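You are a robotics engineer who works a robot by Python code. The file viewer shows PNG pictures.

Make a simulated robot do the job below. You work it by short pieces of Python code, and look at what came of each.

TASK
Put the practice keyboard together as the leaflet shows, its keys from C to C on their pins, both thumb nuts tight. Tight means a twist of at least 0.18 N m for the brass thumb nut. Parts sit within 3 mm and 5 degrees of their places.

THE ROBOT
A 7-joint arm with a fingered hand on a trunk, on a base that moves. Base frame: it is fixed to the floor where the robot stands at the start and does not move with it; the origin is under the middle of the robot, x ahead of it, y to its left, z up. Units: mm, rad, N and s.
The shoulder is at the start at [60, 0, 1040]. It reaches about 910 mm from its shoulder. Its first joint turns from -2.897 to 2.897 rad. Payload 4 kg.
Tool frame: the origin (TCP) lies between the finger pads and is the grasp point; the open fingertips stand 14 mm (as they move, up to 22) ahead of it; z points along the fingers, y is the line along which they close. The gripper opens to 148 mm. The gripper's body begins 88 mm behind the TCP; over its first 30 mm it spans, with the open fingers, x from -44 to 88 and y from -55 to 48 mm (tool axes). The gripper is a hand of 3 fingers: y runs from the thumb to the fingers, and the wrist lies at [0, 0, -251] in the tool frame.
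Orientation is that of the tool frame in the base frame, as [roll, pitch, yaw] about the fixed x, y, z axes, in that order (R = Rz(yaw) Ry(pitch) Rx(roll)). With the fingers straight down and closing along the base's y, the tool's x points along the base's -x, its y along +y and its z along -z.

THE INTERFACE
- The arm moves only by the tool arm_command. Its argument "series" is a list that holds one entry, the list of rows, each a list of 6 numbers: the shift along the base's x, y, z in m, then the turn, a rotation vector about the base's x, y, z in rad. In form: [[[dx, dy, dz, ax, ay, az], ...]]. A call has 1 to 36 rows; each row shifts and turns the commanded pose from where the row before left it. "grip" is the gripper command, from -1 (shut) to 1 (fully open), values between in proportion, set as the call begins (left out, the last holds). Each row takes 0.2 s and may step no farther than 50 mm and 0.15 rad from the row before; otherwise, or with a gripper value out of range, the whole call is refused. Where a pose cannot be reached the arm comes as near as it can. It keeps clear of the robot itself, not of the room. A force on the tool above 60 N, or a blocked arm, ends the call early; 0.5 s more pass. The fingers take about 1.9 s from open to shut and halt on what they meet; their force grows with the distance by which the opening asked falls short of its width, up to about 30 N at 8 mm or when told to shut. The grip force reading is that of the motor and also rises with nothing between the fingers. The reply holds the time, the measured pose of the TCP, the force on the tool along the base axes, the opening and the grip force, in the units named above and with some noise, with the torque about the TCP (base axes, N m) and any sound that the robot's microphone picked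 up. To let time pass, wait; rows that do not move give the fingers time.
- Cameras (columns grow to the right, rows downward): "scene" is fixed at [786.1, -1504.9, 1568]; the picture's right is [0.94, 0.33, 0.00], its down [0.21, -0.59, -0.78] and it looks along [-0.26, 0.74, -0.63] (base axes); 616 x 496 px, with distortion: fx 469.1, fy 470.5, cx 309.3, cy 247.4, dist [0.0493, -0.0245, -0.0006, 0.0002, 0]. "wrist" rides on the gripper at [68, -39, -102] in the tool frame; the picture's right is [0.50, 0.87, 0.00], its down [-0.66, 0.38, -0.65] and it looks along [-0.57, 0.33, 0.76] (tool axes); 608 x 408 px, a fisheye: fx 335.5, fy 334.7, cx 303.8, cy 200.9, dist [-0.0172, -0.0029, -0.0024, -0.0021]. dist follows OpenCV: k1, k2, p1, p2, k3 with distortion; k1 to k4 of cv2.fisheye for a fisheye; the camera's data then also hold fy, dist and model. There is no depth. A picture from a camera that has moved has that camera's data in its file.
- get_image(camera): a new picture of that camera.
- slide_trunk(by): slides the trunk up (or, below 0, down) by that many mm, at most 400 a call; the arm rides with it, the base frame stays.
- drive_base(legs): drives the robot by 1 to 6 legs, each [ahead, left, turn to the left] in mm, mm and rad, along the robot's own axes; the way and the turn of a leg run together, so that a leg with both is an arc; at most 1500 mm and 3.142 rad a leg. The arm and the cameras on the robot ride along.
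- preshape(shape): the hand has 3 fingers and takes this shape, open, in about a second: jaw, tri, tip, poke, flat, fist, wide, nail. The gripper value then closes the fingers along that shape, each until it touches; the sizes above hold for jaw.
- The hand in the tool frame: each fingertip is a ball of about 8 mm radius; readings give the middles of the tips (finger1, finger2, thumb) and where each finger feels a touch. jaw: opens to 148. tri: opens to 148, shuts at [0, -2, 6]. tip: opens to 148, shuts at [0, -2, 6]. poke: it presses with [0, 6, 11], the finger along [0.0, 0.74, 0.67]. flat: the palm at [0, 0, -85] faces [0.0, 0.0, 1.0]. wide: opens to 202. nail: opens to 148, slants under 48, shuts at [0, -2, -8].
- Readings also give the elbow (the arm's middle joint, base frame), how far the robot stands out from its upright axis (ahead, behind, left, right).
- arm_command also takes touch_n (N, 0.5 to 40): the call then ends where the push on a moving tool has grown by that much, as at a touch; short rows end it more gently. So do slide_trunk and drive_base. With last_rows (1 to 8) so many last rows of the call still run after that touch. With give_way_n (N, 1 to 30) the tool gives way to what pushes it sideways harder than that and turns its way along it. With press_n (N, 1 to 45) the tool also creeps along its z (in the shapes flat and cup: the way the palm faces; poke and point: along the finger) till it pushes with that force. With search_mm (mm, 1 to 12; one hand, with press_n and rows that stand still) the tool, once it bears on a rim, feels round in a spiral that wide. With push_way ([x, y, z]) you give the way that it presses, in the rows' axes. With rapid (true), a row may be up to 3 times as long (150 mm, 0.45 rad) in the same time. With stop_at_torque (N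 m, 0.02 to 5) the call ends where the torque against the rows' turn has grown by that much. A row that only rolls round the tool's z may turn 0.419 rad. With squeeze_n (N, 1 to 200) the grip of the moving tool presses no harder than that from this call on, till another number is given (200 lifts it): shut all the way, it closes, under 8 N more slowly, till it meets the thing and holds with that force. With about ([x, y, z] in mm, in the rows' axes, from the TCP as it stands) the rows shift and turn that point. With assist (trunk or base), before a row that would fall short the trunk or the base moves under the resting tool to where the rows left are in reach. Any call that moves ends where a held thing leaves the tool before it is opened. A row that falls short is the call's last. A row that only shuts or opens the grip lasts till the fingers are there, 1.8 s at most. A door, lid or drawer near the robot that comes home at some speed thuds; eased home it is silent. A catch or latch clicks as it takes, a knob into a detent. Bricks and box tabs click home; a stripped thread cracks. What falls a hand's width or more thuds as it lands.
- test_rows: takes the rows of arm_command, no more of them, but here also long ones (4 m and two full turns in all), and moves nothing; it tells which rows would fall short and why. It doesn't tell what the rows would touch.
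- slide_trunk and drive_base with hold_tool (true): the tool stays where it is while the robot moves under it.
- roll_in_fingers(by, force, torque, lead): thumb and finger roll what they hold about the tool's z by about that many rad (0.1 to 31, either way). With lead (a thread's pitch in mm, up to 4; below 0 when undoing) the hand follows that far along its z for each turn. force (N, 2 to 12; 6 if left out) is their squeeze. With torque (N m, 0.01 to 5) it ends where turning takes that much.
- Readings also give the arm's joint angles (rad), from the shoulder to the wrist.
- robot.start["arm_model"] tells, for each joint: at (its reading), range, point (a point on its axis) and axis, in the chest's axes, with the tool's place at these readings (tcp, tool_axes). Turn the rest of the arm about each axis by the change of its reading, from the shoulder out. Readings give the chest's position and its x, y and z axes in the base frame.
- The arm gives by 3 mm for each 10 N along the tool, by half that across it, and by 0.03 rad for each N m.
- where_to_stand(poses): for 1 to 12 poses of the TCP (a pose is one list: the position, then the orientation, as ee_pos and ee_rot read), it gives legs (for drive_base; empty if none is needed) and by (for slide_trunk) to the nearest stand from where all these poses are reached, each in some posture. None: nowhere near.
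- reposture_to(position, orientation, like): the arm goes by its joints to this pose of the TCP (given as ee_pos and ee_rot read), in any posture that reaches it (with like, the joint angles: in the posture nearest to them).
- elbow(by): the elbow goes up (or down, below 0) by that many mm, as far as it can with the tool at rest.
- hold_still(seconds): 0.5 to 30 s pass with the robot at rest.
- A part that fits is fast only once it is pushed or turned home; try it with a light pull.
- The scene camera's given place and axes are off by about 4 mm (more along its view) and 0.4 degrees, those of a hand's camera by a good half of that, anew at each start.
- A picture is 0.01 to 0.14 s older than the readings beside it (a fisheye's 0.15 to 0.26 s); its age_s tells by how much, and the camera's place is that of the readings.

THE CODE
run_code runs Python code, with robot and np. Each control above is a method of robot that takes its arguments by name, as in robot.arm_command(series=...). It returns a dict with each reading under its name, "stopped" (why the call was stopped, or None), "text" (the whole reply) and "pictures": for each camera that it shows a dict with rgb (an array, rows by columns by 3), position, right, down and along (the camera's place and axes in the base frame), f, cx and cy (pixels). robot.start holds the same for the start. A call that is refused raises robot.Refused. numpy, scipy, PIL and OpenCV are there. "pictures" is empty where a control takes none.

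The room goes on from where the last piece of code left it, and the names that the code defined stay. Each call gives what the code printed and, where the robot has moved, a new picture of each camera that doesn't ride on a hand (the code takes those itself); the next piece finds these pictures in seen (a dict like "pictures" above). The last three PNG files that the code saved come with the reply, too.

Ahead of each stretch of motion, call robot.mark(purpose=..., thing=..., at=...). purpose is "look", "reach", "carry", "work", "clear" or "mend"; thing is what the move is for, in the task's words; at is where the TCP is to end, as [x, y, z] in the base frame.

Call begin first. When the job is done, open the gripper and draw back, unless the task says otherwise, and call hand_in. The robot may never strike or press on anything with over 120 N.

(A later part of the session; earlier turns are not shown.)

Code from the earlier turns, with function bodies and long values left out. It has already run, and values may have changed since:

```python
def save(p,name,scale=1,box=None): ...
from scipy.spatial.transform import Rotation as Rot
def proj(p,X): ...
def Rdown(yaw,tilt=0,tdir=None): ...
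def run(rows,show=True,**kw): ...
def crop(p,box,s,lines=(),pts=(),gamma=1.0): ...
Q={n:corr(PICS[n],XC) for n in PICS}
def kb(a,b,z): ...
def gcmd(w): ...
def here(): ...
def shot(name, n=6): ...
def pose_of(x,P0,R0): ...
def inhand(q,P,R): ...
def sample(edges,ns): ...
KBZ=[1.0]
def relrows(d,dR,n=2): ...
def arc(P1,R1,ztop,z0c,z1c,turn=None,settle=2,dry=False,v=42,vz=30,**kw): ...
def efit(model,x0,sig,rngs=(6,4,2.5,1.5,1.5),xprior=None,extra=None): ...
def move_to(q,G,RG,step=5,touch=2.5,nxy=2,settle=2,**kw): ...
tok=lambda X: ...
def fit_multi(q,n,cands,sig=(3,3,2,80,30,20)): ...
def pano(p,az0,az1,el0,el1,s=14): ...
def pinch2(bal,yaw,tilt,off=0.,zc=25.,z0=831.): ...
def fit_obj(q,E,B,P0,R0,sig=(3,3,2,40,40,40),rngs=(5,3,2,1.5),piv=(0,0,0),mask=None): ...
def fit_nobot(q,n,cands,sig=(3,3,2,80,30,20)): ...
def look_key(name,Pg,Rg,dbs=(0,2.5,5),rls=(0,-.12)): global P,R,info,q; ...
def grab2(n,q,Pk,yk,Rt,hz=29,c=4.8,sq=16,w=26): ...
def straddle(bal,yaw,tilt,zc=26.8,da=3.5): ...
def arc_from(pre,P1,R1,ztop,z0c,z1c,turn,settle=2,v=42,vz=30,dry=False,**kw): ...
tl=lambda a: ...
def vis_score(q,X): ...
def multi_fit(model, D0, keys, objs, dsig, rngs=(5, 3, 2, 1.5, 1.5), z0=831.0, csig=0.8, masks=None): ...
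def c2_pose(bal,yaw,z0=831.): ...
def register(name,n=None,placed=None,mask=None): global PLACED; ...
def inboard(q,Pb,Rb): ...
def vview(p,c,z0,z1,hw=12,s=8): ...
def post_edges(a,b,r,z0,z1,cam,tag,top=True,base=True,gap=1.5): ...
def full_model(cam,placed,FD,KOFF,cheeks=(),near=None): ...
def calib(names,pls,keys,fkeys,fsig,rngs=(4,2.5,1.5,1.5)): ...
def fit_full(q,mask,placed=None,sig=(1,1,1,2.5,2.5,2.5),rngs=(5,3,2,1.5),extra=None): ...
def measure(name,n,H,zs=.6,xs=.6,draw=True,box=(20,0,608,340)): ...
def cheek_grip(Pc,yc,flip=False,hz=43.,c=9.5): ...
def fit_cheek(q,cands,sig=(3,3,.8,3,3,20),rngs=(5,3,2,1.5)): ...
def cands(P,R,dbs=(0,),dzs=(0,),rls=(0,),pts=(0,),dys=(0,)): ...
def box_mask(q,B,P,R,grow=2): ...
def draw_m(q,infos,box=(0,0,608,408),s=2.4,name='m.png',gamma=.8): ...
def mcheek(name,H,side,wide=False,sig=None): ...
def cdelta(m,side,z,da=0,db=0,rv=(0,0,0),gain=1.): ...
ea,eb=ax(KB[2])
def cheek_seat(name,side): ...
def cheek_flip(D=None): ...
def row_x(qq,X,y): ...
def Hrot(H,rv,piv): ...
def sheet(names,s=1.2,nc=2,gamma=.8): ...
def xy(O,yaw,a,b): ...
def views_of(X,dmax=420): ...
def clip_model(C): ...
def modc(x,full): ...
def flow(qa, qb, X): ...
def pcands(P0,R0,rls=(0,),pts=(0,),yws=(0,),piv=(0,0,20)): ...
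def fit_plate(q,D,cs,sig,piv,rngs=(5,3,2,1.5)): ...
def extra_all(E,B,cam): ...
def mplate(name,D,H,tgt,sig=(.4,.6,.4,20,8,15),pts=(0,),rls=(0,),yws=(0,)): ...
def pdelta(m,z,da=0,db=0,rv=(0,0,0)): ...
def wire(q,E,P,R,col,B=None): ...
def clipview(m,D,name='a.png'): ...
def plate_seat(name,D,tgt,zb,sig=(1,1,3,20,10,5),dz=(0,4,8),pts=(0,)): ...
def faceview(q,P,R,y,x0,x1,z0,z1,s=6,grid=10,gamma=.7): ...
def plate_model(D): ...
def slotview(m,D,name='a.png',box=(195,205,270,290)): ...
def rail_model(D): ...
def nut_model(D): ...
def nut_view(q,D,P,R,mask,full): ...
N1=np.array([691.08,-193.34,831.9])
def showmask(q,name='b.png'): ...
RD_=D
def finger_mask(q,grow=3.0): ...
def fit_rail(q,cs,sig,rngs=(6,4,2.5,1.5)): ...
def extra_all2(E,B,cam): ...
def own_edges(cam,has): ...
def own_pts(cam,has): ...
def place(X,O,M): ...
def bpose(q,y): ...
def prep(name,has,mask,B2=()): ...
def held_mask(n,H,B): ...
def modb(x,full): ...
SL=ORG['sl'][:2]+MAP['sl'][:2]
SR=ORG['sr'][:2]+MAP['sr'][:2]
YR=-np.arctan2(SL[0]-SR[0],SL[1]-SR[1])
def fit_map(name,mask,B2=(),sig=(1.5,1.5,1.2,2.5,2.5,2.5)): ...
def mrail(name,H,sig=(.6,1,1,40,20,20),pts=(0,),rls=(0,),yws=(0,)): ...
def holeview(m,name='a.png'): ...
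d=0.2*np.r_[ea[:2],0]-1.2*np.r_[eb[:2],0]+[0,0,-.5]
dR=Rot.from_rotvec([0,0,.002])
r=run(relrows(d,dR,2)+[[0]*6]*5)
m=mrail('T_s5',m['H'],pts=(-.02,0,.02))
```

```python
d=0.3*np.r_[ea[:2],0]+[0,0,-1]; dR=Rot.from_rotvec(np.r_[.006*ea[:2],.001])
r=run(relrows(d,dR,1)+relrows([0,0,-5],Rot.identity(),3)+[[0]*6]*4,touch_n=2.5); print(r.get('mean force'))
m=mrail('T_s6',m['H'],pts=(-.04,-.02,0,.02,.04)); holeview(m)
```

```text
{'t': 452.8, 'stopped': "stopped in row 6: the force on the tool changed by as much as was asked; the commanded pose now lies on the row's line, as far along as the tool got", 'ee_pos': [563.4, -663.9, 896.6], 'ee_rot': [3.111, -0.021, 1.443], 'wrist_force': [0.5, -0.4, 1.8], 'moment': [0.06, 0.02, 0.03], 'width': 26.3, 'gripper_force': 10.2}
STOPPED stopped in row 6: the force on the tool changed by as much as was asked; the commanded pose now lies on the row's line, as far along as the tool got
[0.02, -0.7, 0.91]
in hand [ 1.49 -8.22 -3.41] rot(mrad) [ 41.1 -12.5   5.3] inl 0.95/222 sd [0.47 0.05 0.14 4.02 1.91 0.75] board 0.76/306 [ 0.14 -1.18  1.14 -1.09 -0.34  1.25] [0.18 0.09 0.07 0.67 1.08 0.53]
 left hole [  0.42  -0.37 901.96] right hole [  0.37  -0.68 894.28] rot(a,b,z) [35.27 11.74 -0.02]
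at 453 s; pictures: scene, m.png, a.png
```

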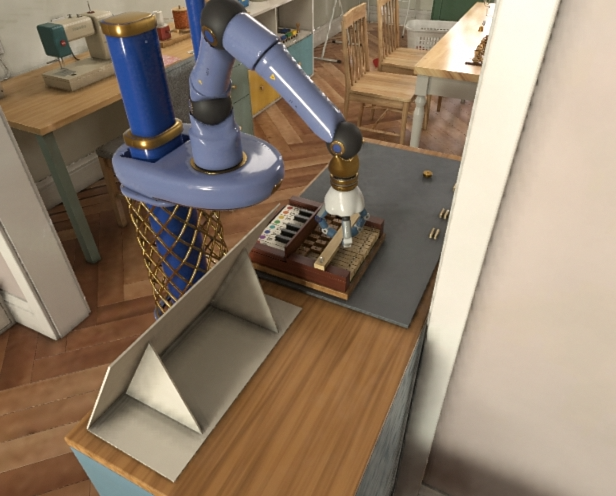

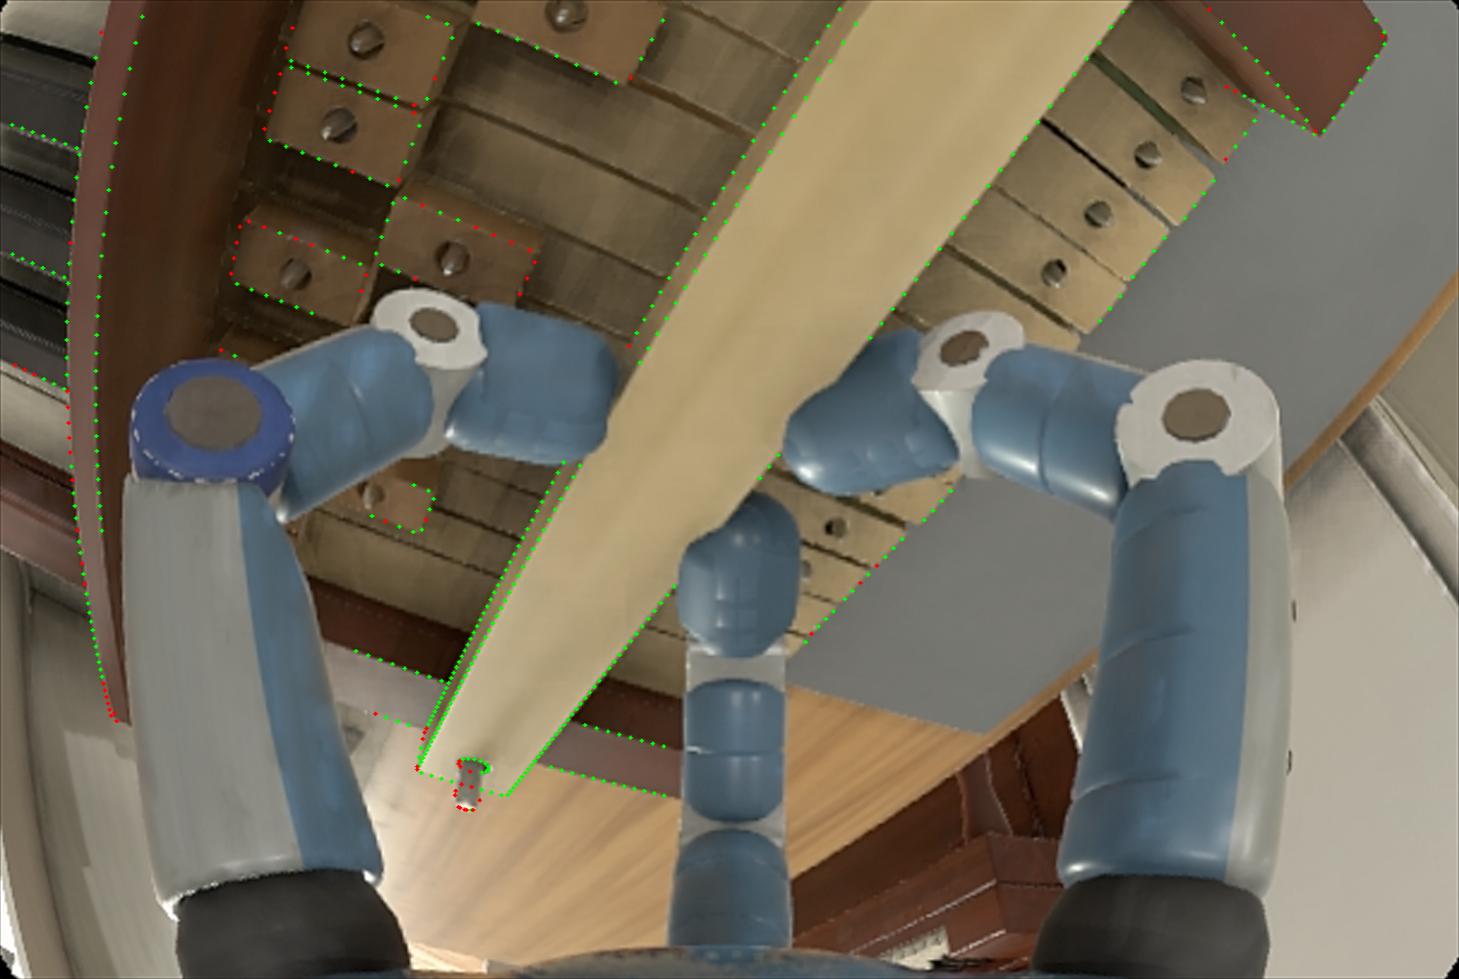

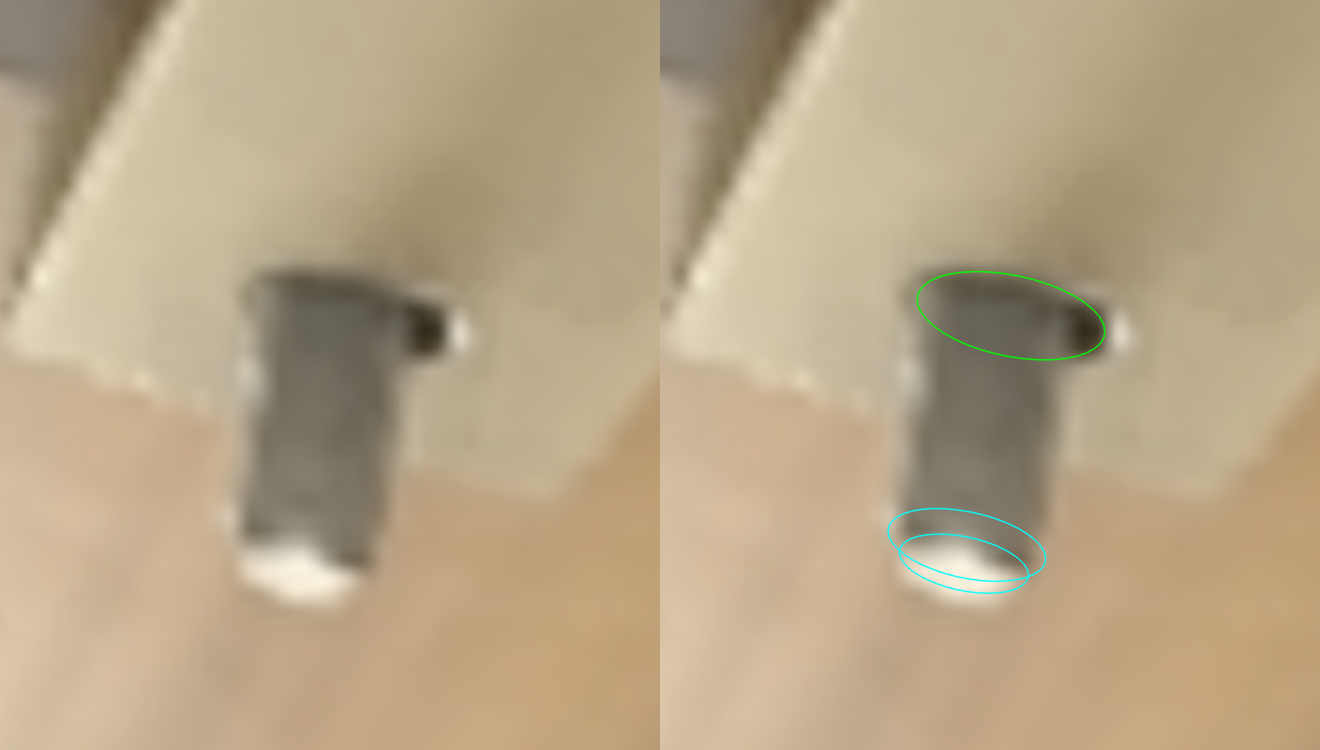

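```python
d=-0.55*np.r_[ea[:2],0]-0.6*np.r_[eb[:2],0]+[0,0,-.6]; dR=Rot.from_rotvec(np.r_[-.006*ea[:2],0])
robot.mark(purpose="mend",thing="rail",at=[float(v) for v in m['q']['P']+d])
r=run(relrows(d,dR,2)+[[0]*6]*5,touch_n=4); print(r.get('mean force'))
m=mrail('T_s7',m['H'],pts=(-.02,0,.02,.04)); holeview(m)
```

```text
{'t': 454.4, 'stopped': None, 'ee_pos': [563.5, -663.7, 896.0], 'ee_rot': [3.112, -0.021, 1.444], 'wrist_force': [-0.1, -0.5, -0.6], 'moment': [-0.03, -0.02, -0.02], 'width': 26.3, 'gripper_force': 10.1}
[-0.18, -0.13, -0.4]
in hand [ 1.33 -8.23 -3.24] rot(mrad) [38.8 15.3  4.2] inl 0.93/219 sd [0.48 0.05 0.14 4.07 2.06 0.78] board 0.79/305 [ 0.77 -0.49  1.27 -0.63 -0.08  1.68] [0.18 0.09 0.07 0.66 1.09 0.53]
 left hole [  0.14  -0.69 897.26] right hole [ -0.26  -1.13 895.96] rot(a,b,z) [ 5.99  8.78 -1.82]
at 454 s; pictures: scene, m.png, a.png
```

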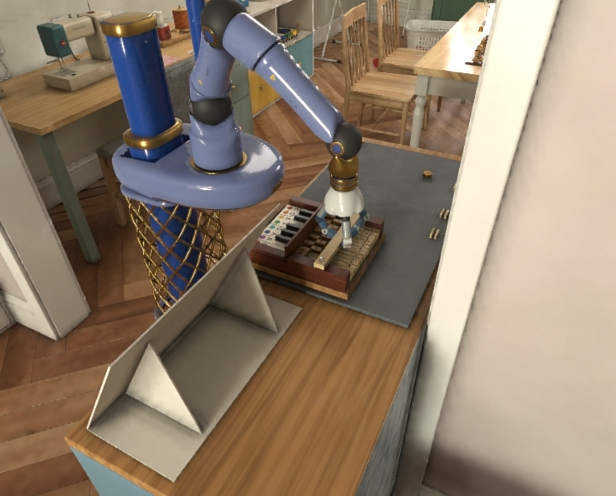

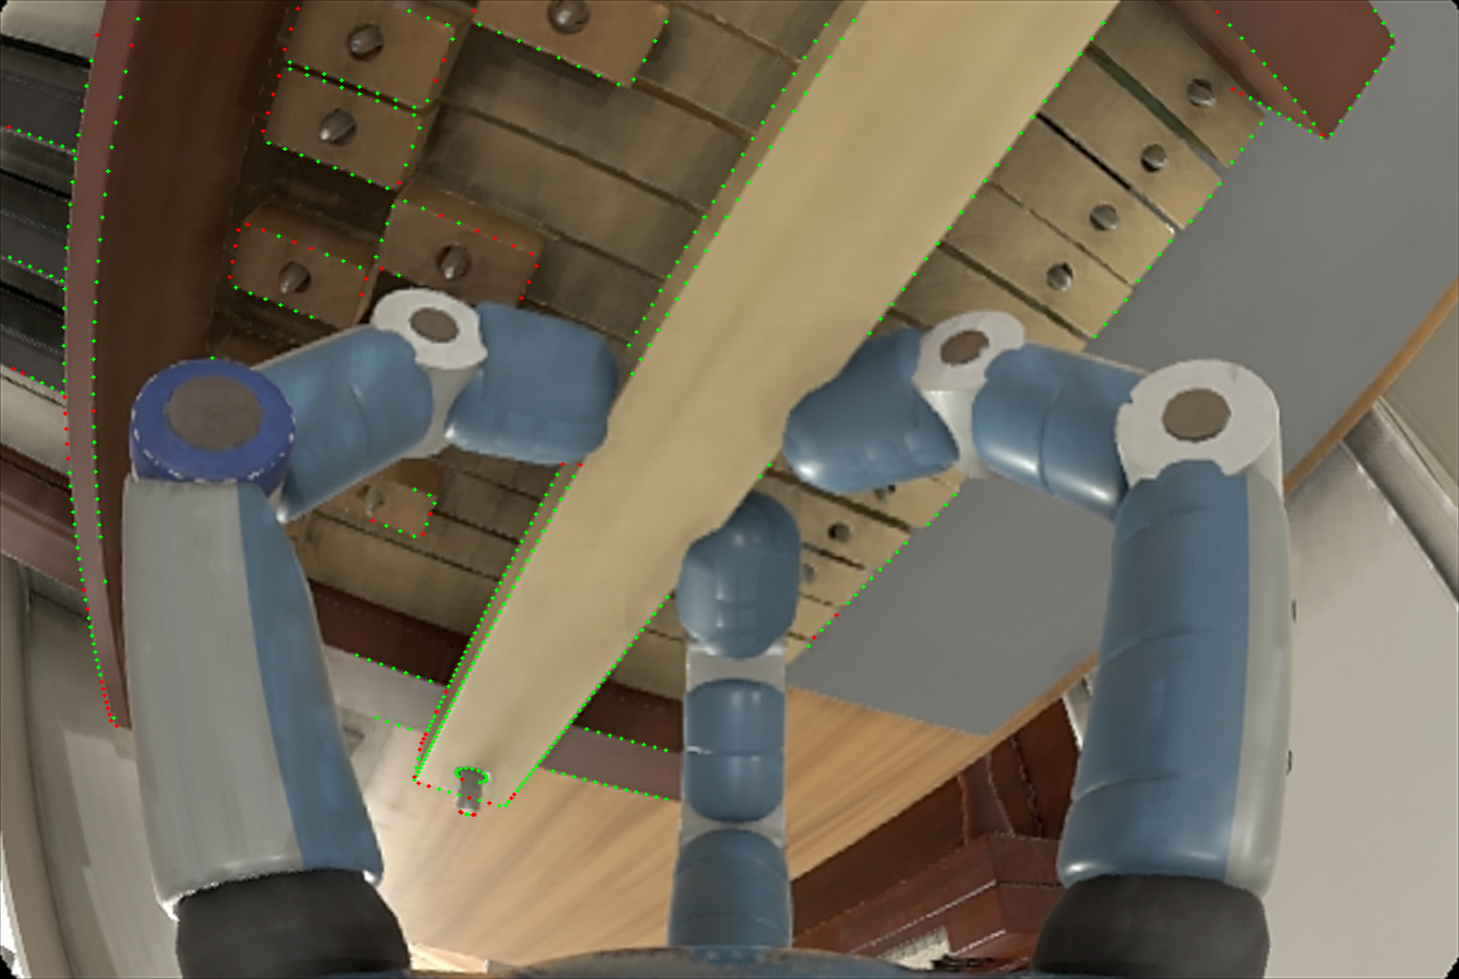

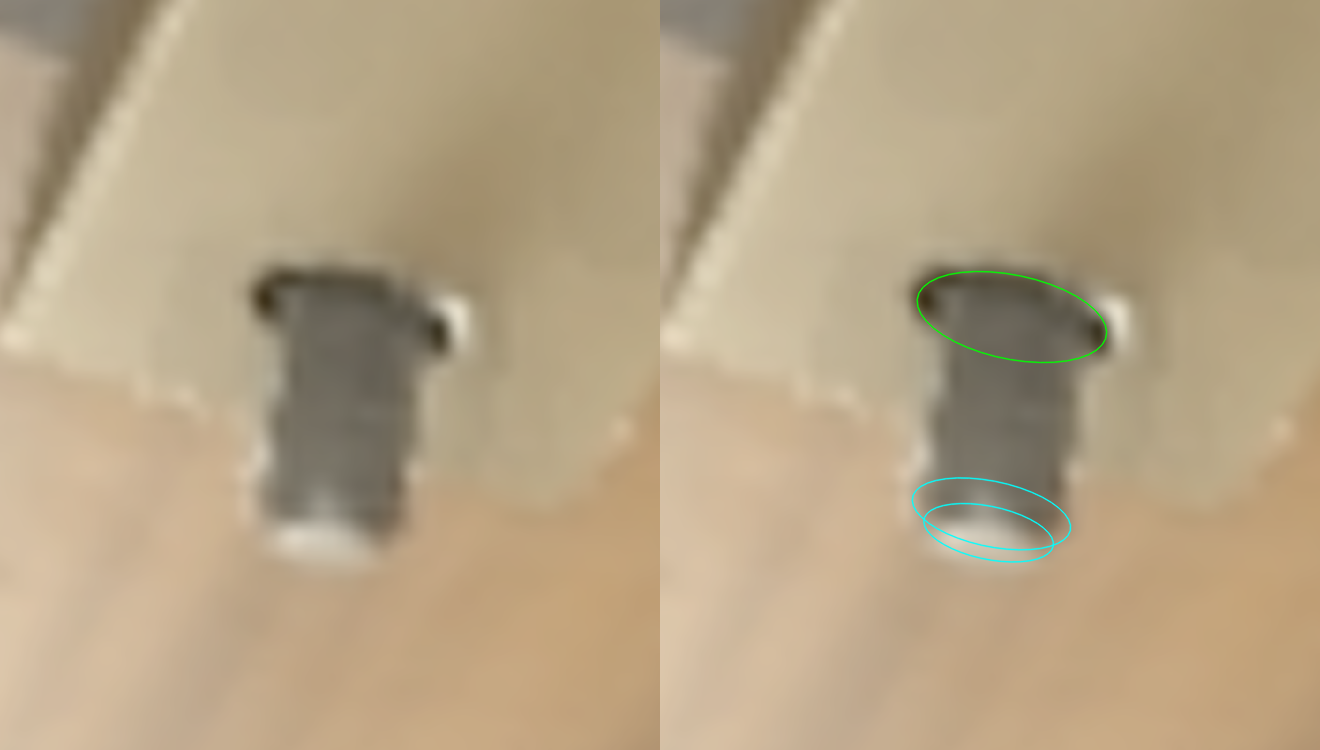

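```python
robot.mark(purpose="carry",thing="rail",at=[float(v) for v in m['q']['P']+[0,0,-2.6]])
r=run(relrows([0,0,-3.2],Rot.identity(),3)+[[0]*6]*2,touch_n=2.5); print(r.get('mean force'))
m=mrail('T_s8',m['H'],pts=(-.01,0,.01))
robot.mark(purpose="clear",thing="rail",at=[float(v) for v in here()[0]])
r=run([[0]*6]*3,grip=gcmd(46)); print(r['fingertips'],r.get('touch'))
m=mrail('T_rel',m['H'],pts=(-.01,0,.01),rls=(0,-.02)); holeview(m)
```

```text
{'t': 455.6, 'stopped': None, 'ee_pos': [563.1, -662.3, 892.5], 'ee_rot': [3.112, -0.021, 1.444], 'wrist_force': [0.3, -0.1, -0.1], 'moment': [-0.03, -0.02, -0.01], 'width': 26.3, 'gripper_force': 10.1}
[0.06, 0.05, -0.08]
in hand [ 1.53 -8.21 -3.19] rot(mrad) [38.2 19.5  4.3] inl 0.95/218 sd [0.48 0.05 0.15 4.15 2.11 0.79] board 0.81/314 [ 0.39  1.09  0.11 -0.62 -0.68  1.82] [0.17 0.08 0.08 0.66 1.1  0.5 ]
 left hole [  0.15  -1.37 894.33] right hole [ -0.28  -1.82 893.95] rot(a,b,z) [ 1.77  9.21 -1.97]
{'t': 457.2, 'stopped': None, 'ee_pos': [563.1, -662.2, 892.4], 'ee_rot': [3.112, -0.021, 1.444], 'wrist_force': [0.2, -0.2, 0.9], 'moment': [-0.03, 0.01, 0.0], 'width': 47.8, 'gripper_force': 0.0}
[[26.0, 16.1, -7.3], [-27.0, 16.4, -7.8], [-0.7, -31.4, -9.0]] None
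in hand [ 1.66 -8.6  -3.18] rot(mrad) [51.4 20.6  1.9] inl 0.98/246 sd [0.46 0.05 0.13 3.72 2.09 0.76] board 0.77/294 [ 0.4   0.97  0.31 -0.2  -0.31  1.77] [0.17 0.09 0.08 0.67 1.09 0.54]
 left hole [  0.02  -1.04 893.94] right hole [ -0.9   -1.48 893.85] rot(a,b,z) [ 0.53 21.97 -4.22]
at 457 s; pictures: scene, m.png, a.png
```

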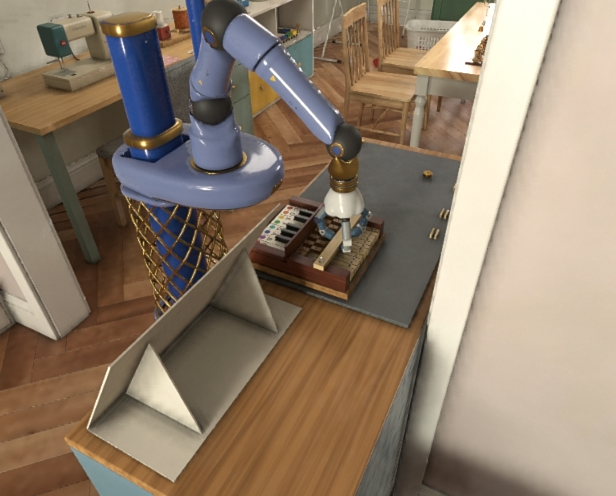

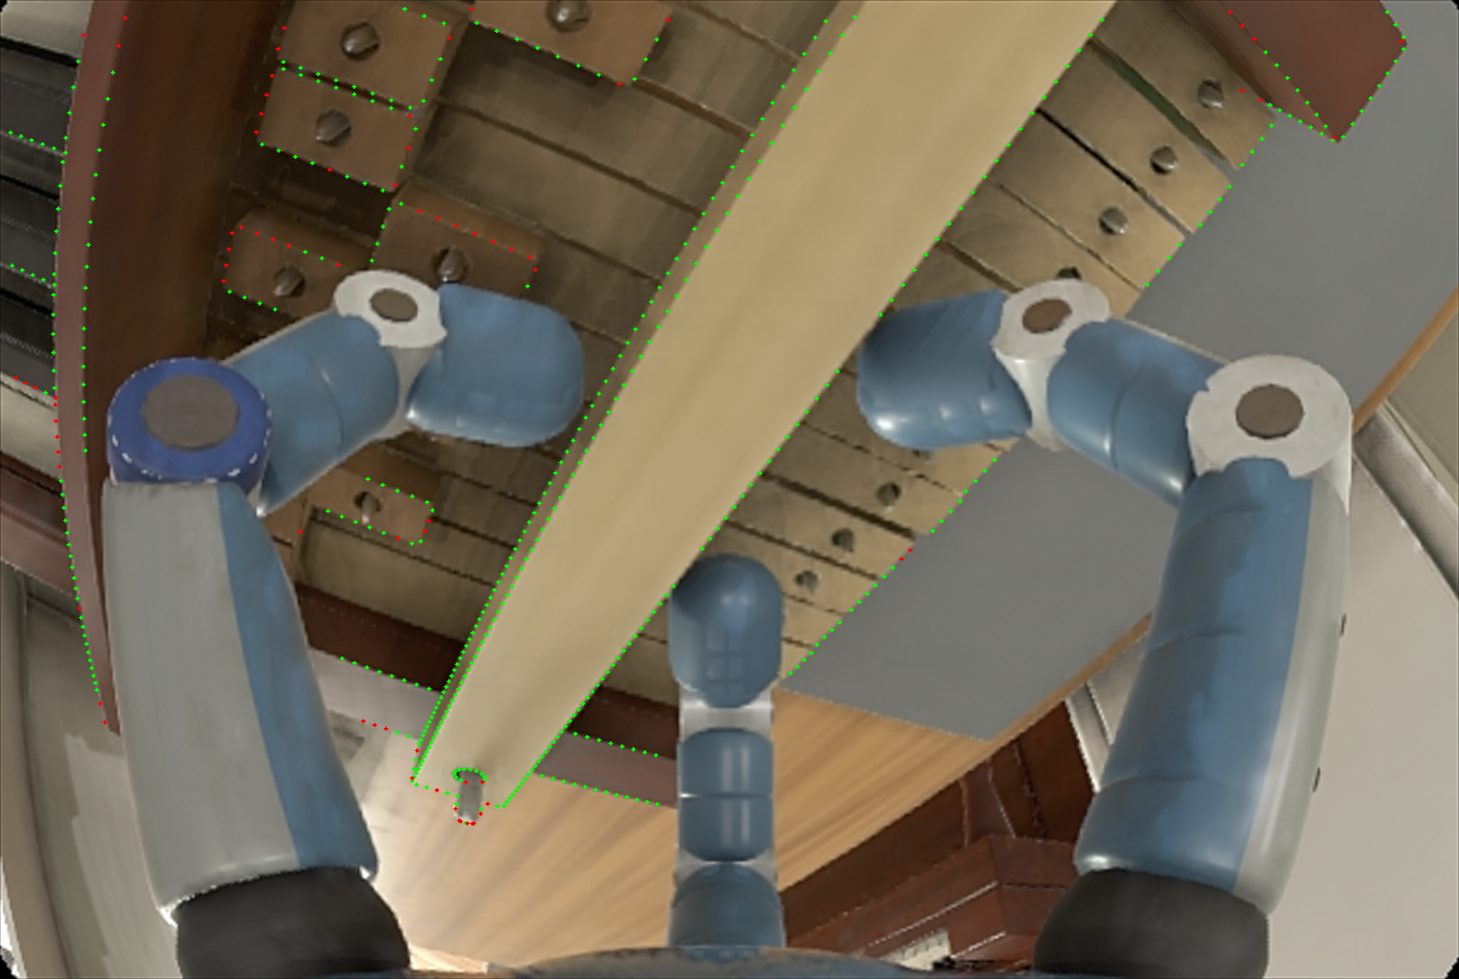

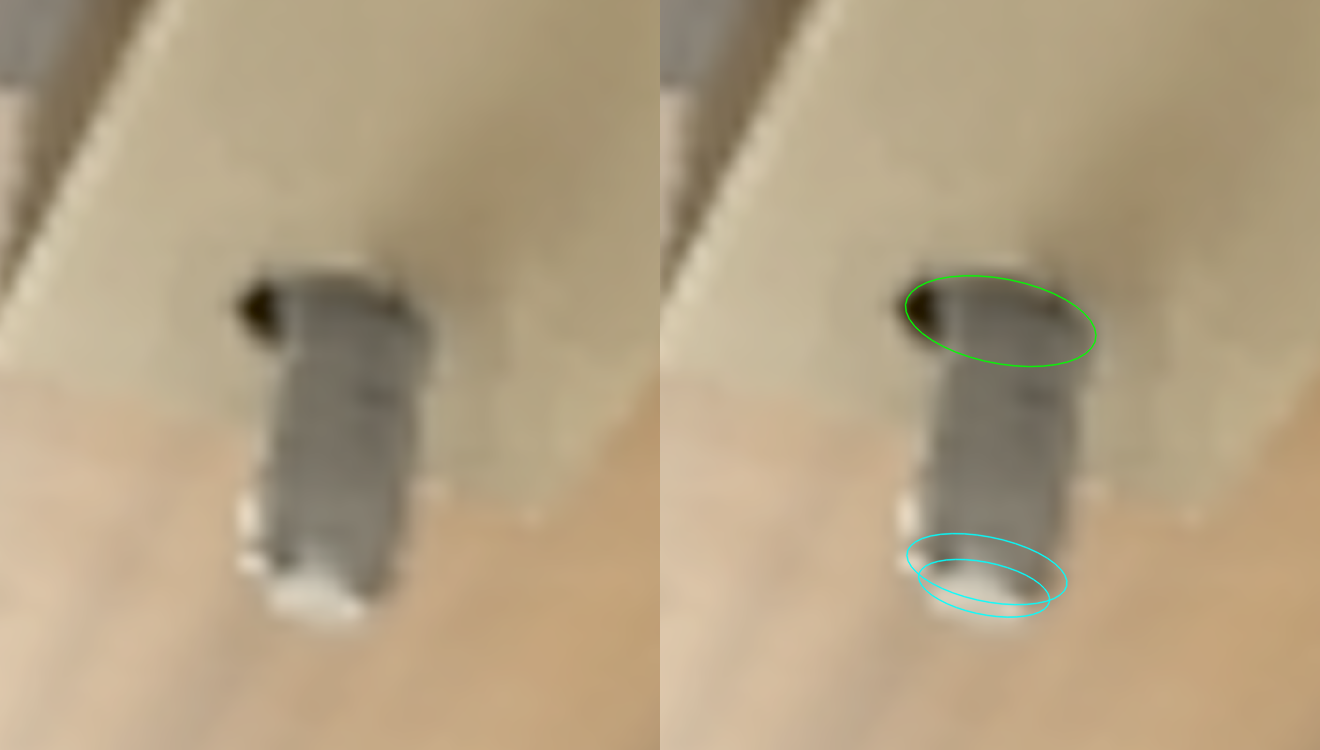

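```python
RAILP=(m['p'].copy(),m['r'])
RG=Rdown(-1.822); G=np.r_[N1[:2]+[0.3,-1],N1[2]+28]
robot.mark(purpose="reach",thing="thumb nut",at=[float(v) for v in G-[0,0,28]])
r=arc(G,RG,945,935,925,grip=gcmd(46),settle=2)
def nut_edges(D,c):
    E=nut_model(D); keep=[]
    for i,e in enumerate(E):
        if e[3]=='bot':
            a=(i//2+.5)*np.pi/6
            if c[:2]@[np.cos(a),np.sin(a)]-D['R']*.966<3: continue
        keep.append(e)
    return keep
NUT=dict(R=13.84,h=10.,r=3.24,z0=1.3)
def fit_nut(q,P0,R0,sig,piv=(0,0,5),yaws=(0,),rngs=(6,4,2.5,1.5,1.5),mask=None):
    mask=finger_mask(q,.5) if mask is None else mask; piv=np.array(piv,float); best=None
    for y in yaws:
        R1=R0*Rot.from_euler('z',y); E=nut_edges(NUT,R1.inv().apply(q['position']-P0)); Xo,To,I=sample(E,[6]*(len(E)-1)+[24])
        def po(x):
            P,R=pose_of(x,P0+R1.apply(piv),R1); return P-R.apply(piv),R
        def mod(x,full):
            P,R=po(x); return [(q,P+R.apply(Xo),R.apply(To),np.ones(len(Xo),bool),mask,I)]
        x,info=efit(mod,np.zeros(6),sig,rngs); info['views']=mod(x,True); ok=info['ob'][0][2]; info['score']=(np.exp(-(info['rr'][0]/.35)**2)*ok).sum()
        if best is None or info['score']>best[2]['score']: best=(*po(x),info)
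    return best
q=shot('U1_pre'); Pn,Rn,ik=fit_nut(q,N1+[0.3,-1,-.5],Rot.from_euler('z',.01),(3,3,1,4,4,60),rngs=(9,6,4,2.5,1.5))
print(Pn,Rn.as_rotvec()*1000,ik['inl'],ik['n'],ik['sd']); draw_m(q,(ik,))
```

```text
{'t': 461.9, 'stopped': None, 'ee_pos': [692.6, -194.2, 859.6], 'ee_rot': [3.141, 0.002, 1.325], 'wrist_force': [-0.3, -0.4, 0.0], 'moment': [-0.01, -0.02, 0.0], 'width': 47.6, 'gripper_force': 0.1}
rows 23 err [1.7  0.3  0.46] [-1.9  0.1  5.5] j [-0.344, 1.147, 0.496, 0.899, -0.487, 1.19, 0.892] tips [[26.0, 16.1, -7.3], [-27.0, 16.4, -7.8], [-0.7, -31.4, -9.0]] None
[ 693.17 -193.06  831.86] [-1.87  0.3   5.68] 0.8809523809523809 126 [ 0.07  0.2   0.35  3.75  3.83 18.65]
at 462 s; pictures: scene, m.png
```

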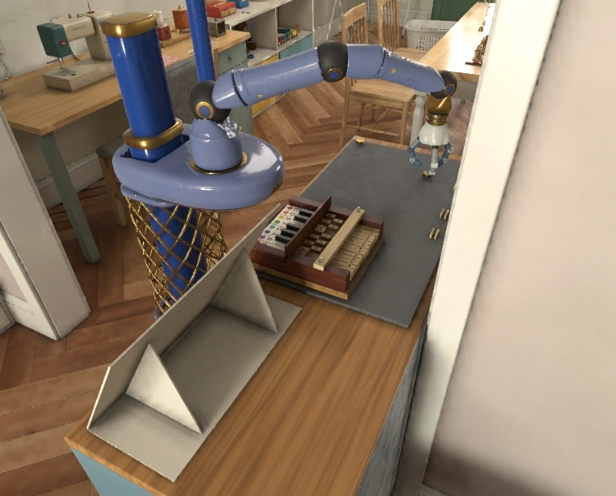

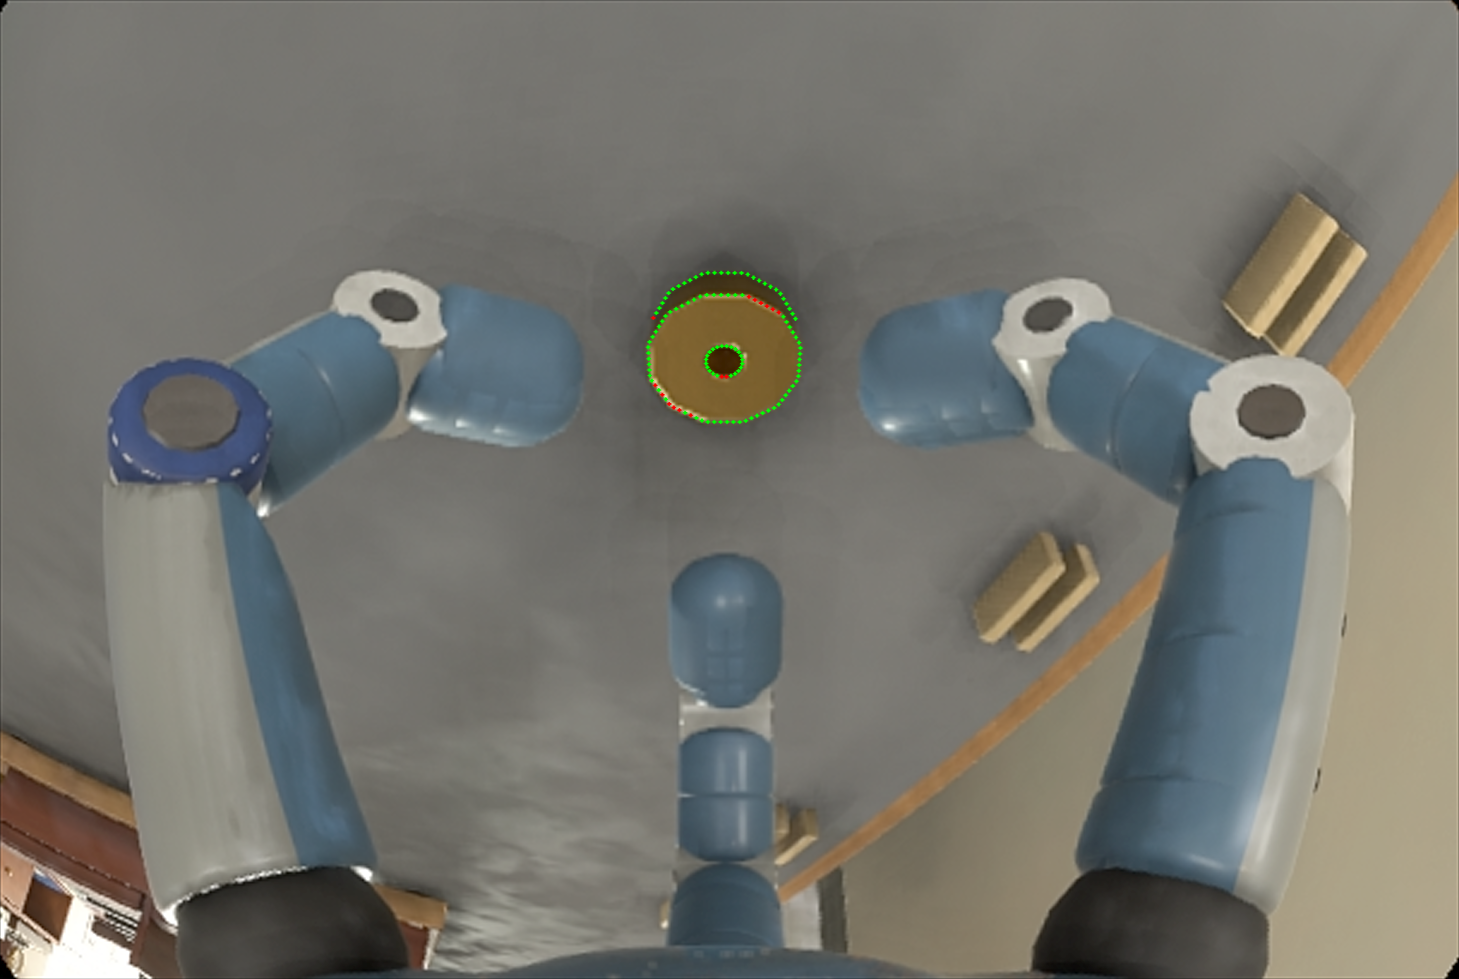

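```python
G=Pn+[0,0,1.5]
robot.mark(purpose="reach",thing="thumb nut",at=[float(v) for v in Pn-[0,0,3]])
r=move_to(q,G,RG,step=7,settle=0,touch=2.5,grip=gcmd(39))
r=run([[0]*6]*5,press_n=3); print(r.get('mean force'),r['fingertips'],r.get('touch'))
q=shot('U1_press'); P,R,ik=fit_nut(q,Pn,Rn,(2,2,2,4,4,40)); print('in tool',inhand(q,P,R)[0],ik['inl'],ik['n']); draw_m(q,(ik,),box=(180,90,430,290),s=5); Pn,Rn=P,R
```

```text
{'t': 463.5, 'stopped': None, 'ee_pos': [692.2, -194.5, 832.1], 'ee_rot': [-3.141, 0.0, 1.315], 'wrist_force': [-0.1, -0.1, -1.2], 'moment': [-0.01, -0.01, 0.0], 'width': 37.8, 'gripper_force': 0.0}
None [[24.4, 14.5, -7.6], [-24.1, 13.2, -8.2], [0.4, -27.0, -8.2]] None
{'t': 464.8, 'stopped': None, 'ee_pos': [692.1, -194.6, 829.5], 'ee_rot': [3.141, 0.0, 1.315], 'wrist_force': [0.2, 0.1, 1.9], 'moment': [0.0, 0.01, -0.02], 'width': 38.4, 'gripper_force': 0.0}
[-0.01, -0.19, 0.92] [[24.4, 14.5, -7.6], [-24.1, 13.2, -8.2], [0.4, -27.0, -8.2]] [[19.5, 11.1, 0.6], [-18.5, 13.5, 0.3], None]
in tool [ 0.13  1.17 -3.54] 0.7130434782608696 115
at 465 s; pictures: scene, m.png
```

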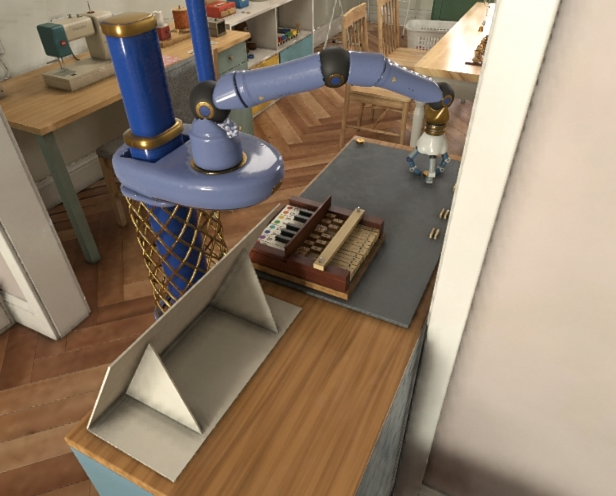

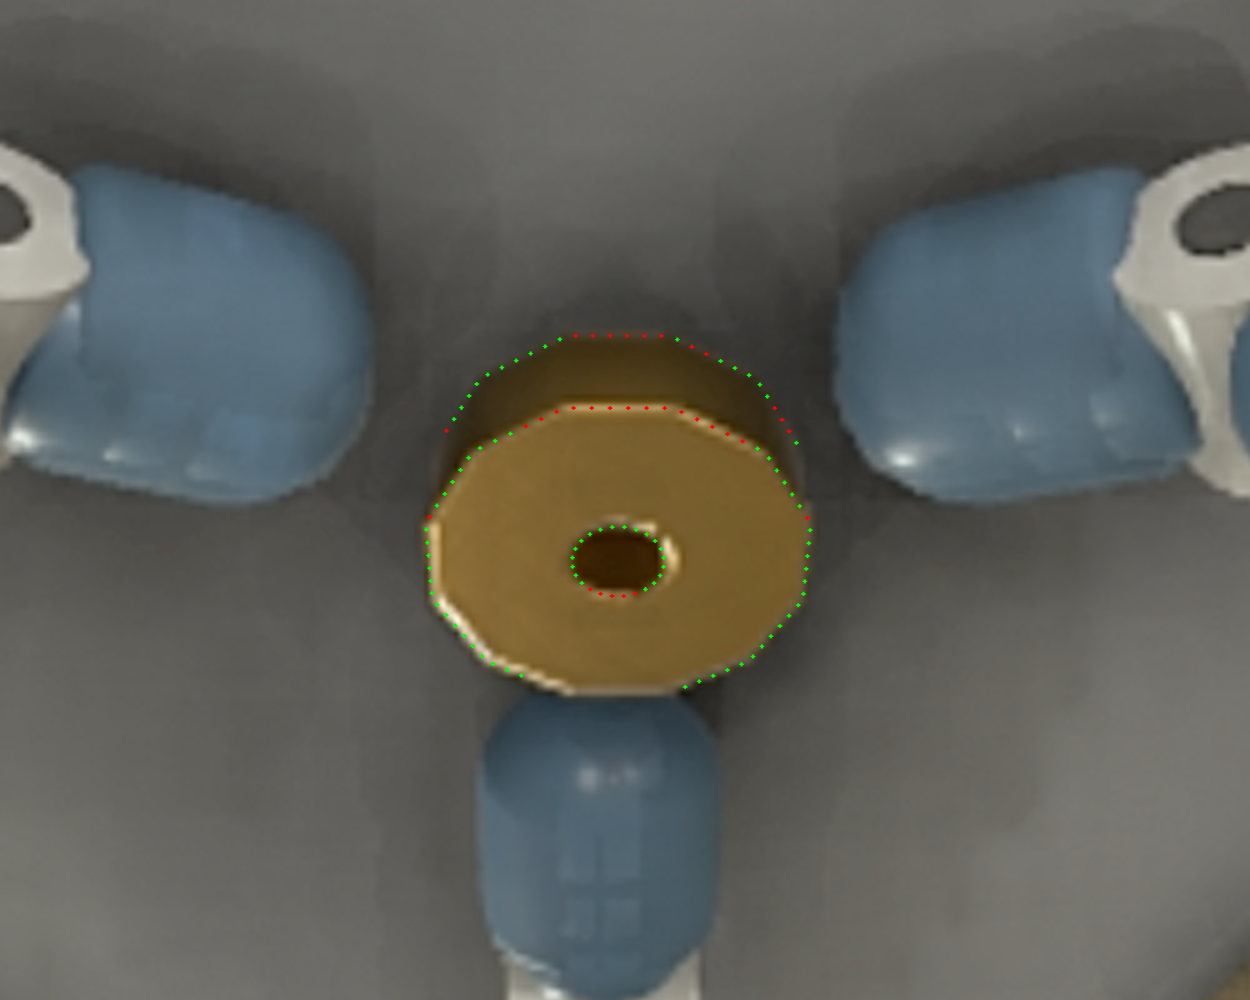

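```python
r=run([[0]*6]*6,press_n=3,grip=-1,squeeze_n=7); print(r.get('mean force'),r['fingertips'],r.get('touch'))
def nut_inhand(name,H,sig=(2,2,2,60,60,100),yaws=(0,)):
    q=shot(name) if name not in Q else Q[name]; P,R,ik=fit_nut(q,q['P']+q['R'].apply(H[0]),q['R']*H[1],sig,yaws=yaws); H=inhand(q,P,R); ax_=H[1].apply([0,0,-1.])
    print('nut bottom in tool',H[0],'axis tilt x,y (mrad)',ax_[:2]*1000,'inl %.2f/%d'%(ik['inl'],ik['n']),'sd',ik['sd']); return q,P,R,H,ik
HU=inhand(q,Pn,Rn); q,P,R,HU,ik=nut_inhand('U1_grip',HU,sig=(2,2,1,10,10,100))
GL=kb(SL[0],SL[1],927+KBZ[0])
robot.mark(purpose="carry",thing="thumb nut",at=[float(v) for v in GL-[0,0,14]])
r=run([[0,0,.004,0,0,0],[0,0,.008,0,0,0],[0,0,.008,0,0,0]]+[[0]*6]*2); print(r.get('mean force'),r['fingertips'],r.get('touch'))
q,P,R,HU,ik=nut_inhand('U1_lift',HU); draw_m(q,(ik,),box=(180,90,430,290),s=5)
```

```text
{'t': 466.4, 'stopped': None, 'ee_pos': [691.5, -194.4, 828.2], 'ee_rot': [-3.141, 0.0, 1.315], 'wrist_force': [-0.7, -0.4, 0.7], 'moment': [0.01, -0.03, 0.03], 'width': 23.6, 'gripper_force': 6.8}
[-0.03, 0.14, 2.62] [[15.8, 8.5, -8.4], [-15.7, 8.7, -9.4], [-0.5, -20.2, -8.8]] [[11.4, 7.1, -8.8], [-10.2, 7.3, -9.0], [1.6, -14.7, -8.0]]
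nut bottom in tool [-1.27  0.37 -4.72] axis tilt x,y (mrad) [-12.1    4.54] inl 0.81/70 sd [ 0.09  0.29  0.32  8.39  8.12 24.36]
{'t': 467.7, 'stopped': None, 'ee_pos': [692.0, -194.7, 847.5], 'ee_rot': [-3.141, 0.0, 1.315], 'wrist_force': [0.7, -0.1, -0.7], 'moment': [-0.04, -0.01, -0.01], 'width': 23.4, 'gripper_force': 7.6}
[-0.13, -0.12, -0.22] [[15.8, 8.5, -8.4], [-15.7, 8.7, -9.4], [-0.5, -20.2, -8.8]] [[10.2, 7.1, -9.3], [-9.7, 6.8, -8.3], [0.2, -14.0, -9.4]]
nut bottom in tool [-2.03  0.45 -4.06] axis tilt x,y (mrad) [-48.04  -6.99] inl 0.87/69 sd [ 0.11  0.29  0.33 12.64 13.69 20.2 ]
at 468 s; pictures: scene, m.png
```

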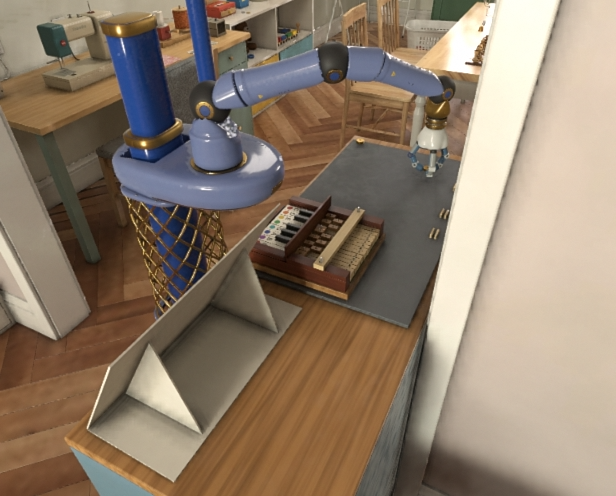

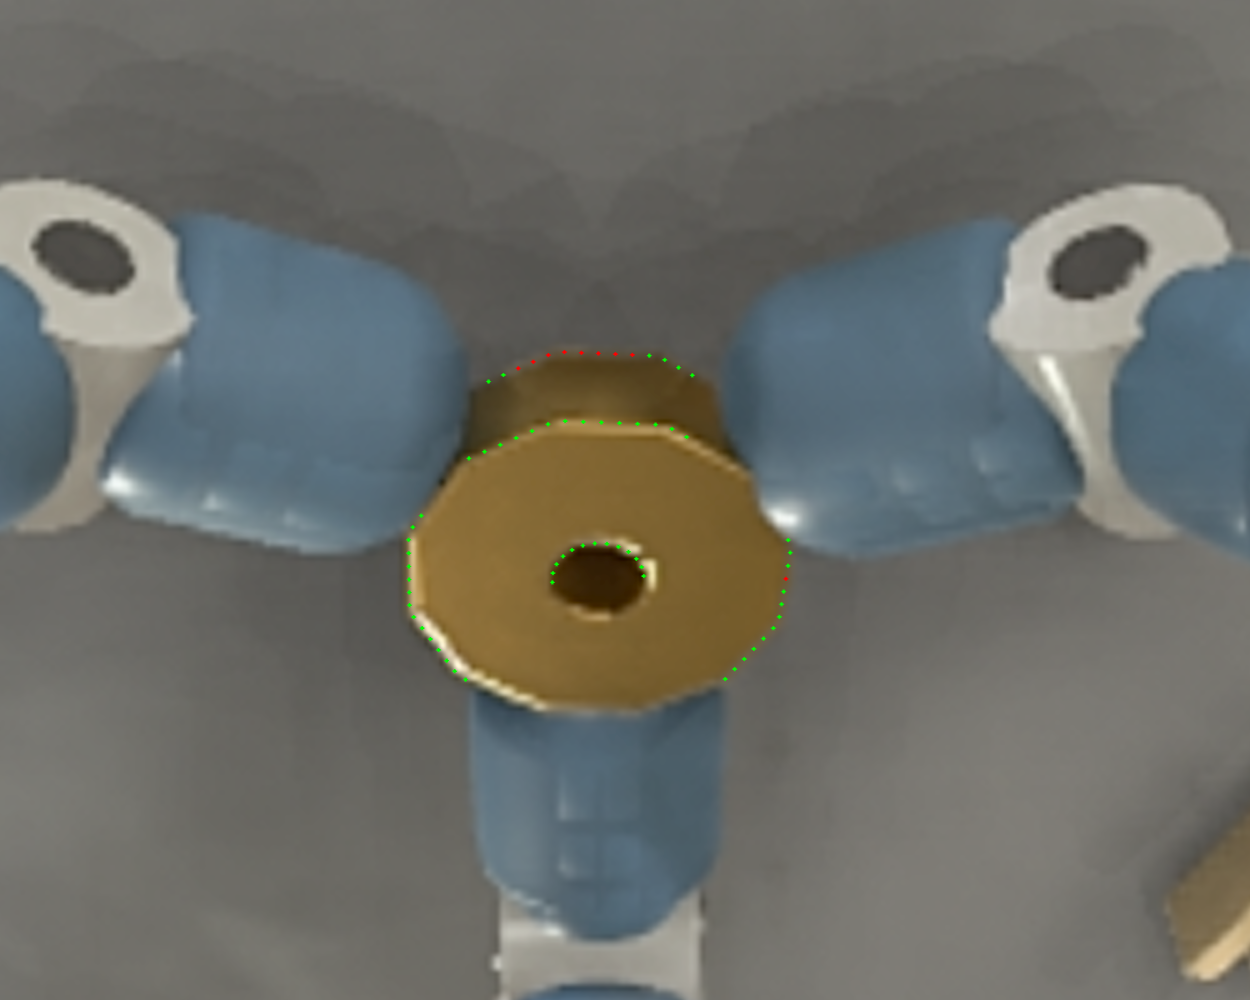

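```python
P,R=here(); print(P,R.as_euler('xyz'))
R1=Rdown(-1.822)
G=GL-R1.apply(HU[0]); print(G)
arc(G,R1,945,870,935,dry=True)
```

```text
[ 691.73 -194.34  847.87] [-3.14  0.    1.32]
[ 568.16 -549.47  924.24]
16 every row is in reach
fingertips at the last pose, as now bent (base frame): [[580.0, -536.0, 933.0], [571.0, -567.0, 933.0], [548.0, -544.0, 933.0]]
at 468 s; pictures: scene
```

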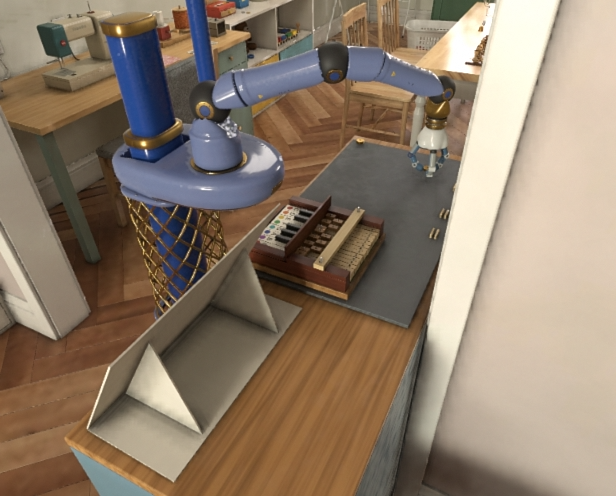

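```python
robot.mark(purpose="carry",thing="thumb nut onto the left stud",at=[float(v) for v in G])
r=arc(G,R1,945,870,935,settle=2)
q,Pn,Rn,H,ik=nut_inhand('u_h1',HU)
print(q['P'],q['tips'])
save(crop(q,(0,0,608,408),2,gamma=.8),'a.png')
draw_m(q,[ik],box=(200,110,400,300),s=5)
```

```text
{'t': 471.3, 'stopped': None, 'ee_pos': [566.3, -549.4, 923.5], 'ee_rot': [-3.141, 0.0, 1.315], 'wrist_force': [0.0, 0.0, -0.2], 'moment': [0.01, 0.01, 0.01], 'width': 23.4, 'gripper_force': 7.4}
rows 18 err [-1.86  0.65 -0.81] [-0.7  1.4 -3.9] j [0.494, 0.55, 0.524, 1.84, -0.358, 0.846, 0.349] tips [[15.8, 8.5, -8.4], [-15.8, 8.9, -9.3], [-0.5, -20.2, -8.8]] [[10.6, 6.8, -8.7], [-10.1, 6.9, -8.4], [1.0, -14.6, -7.4]]
nut bottom in tool [-1.5   0.43 -4.24] axis tilt x,y (mrad) [-27.02 -24.48] inl 0.91/74 sd [ 0.11  0.27  0.34  9.85 10.52 18.79]
[ 566.3  -548.82  923.43] [[ 15.8   8.5  -8.4]
 [-15.8   8.9  -9.3]
 [ -0.5 -20.2  -8.8]]
at 471 s; pictures: scene, a.png, m.png
```

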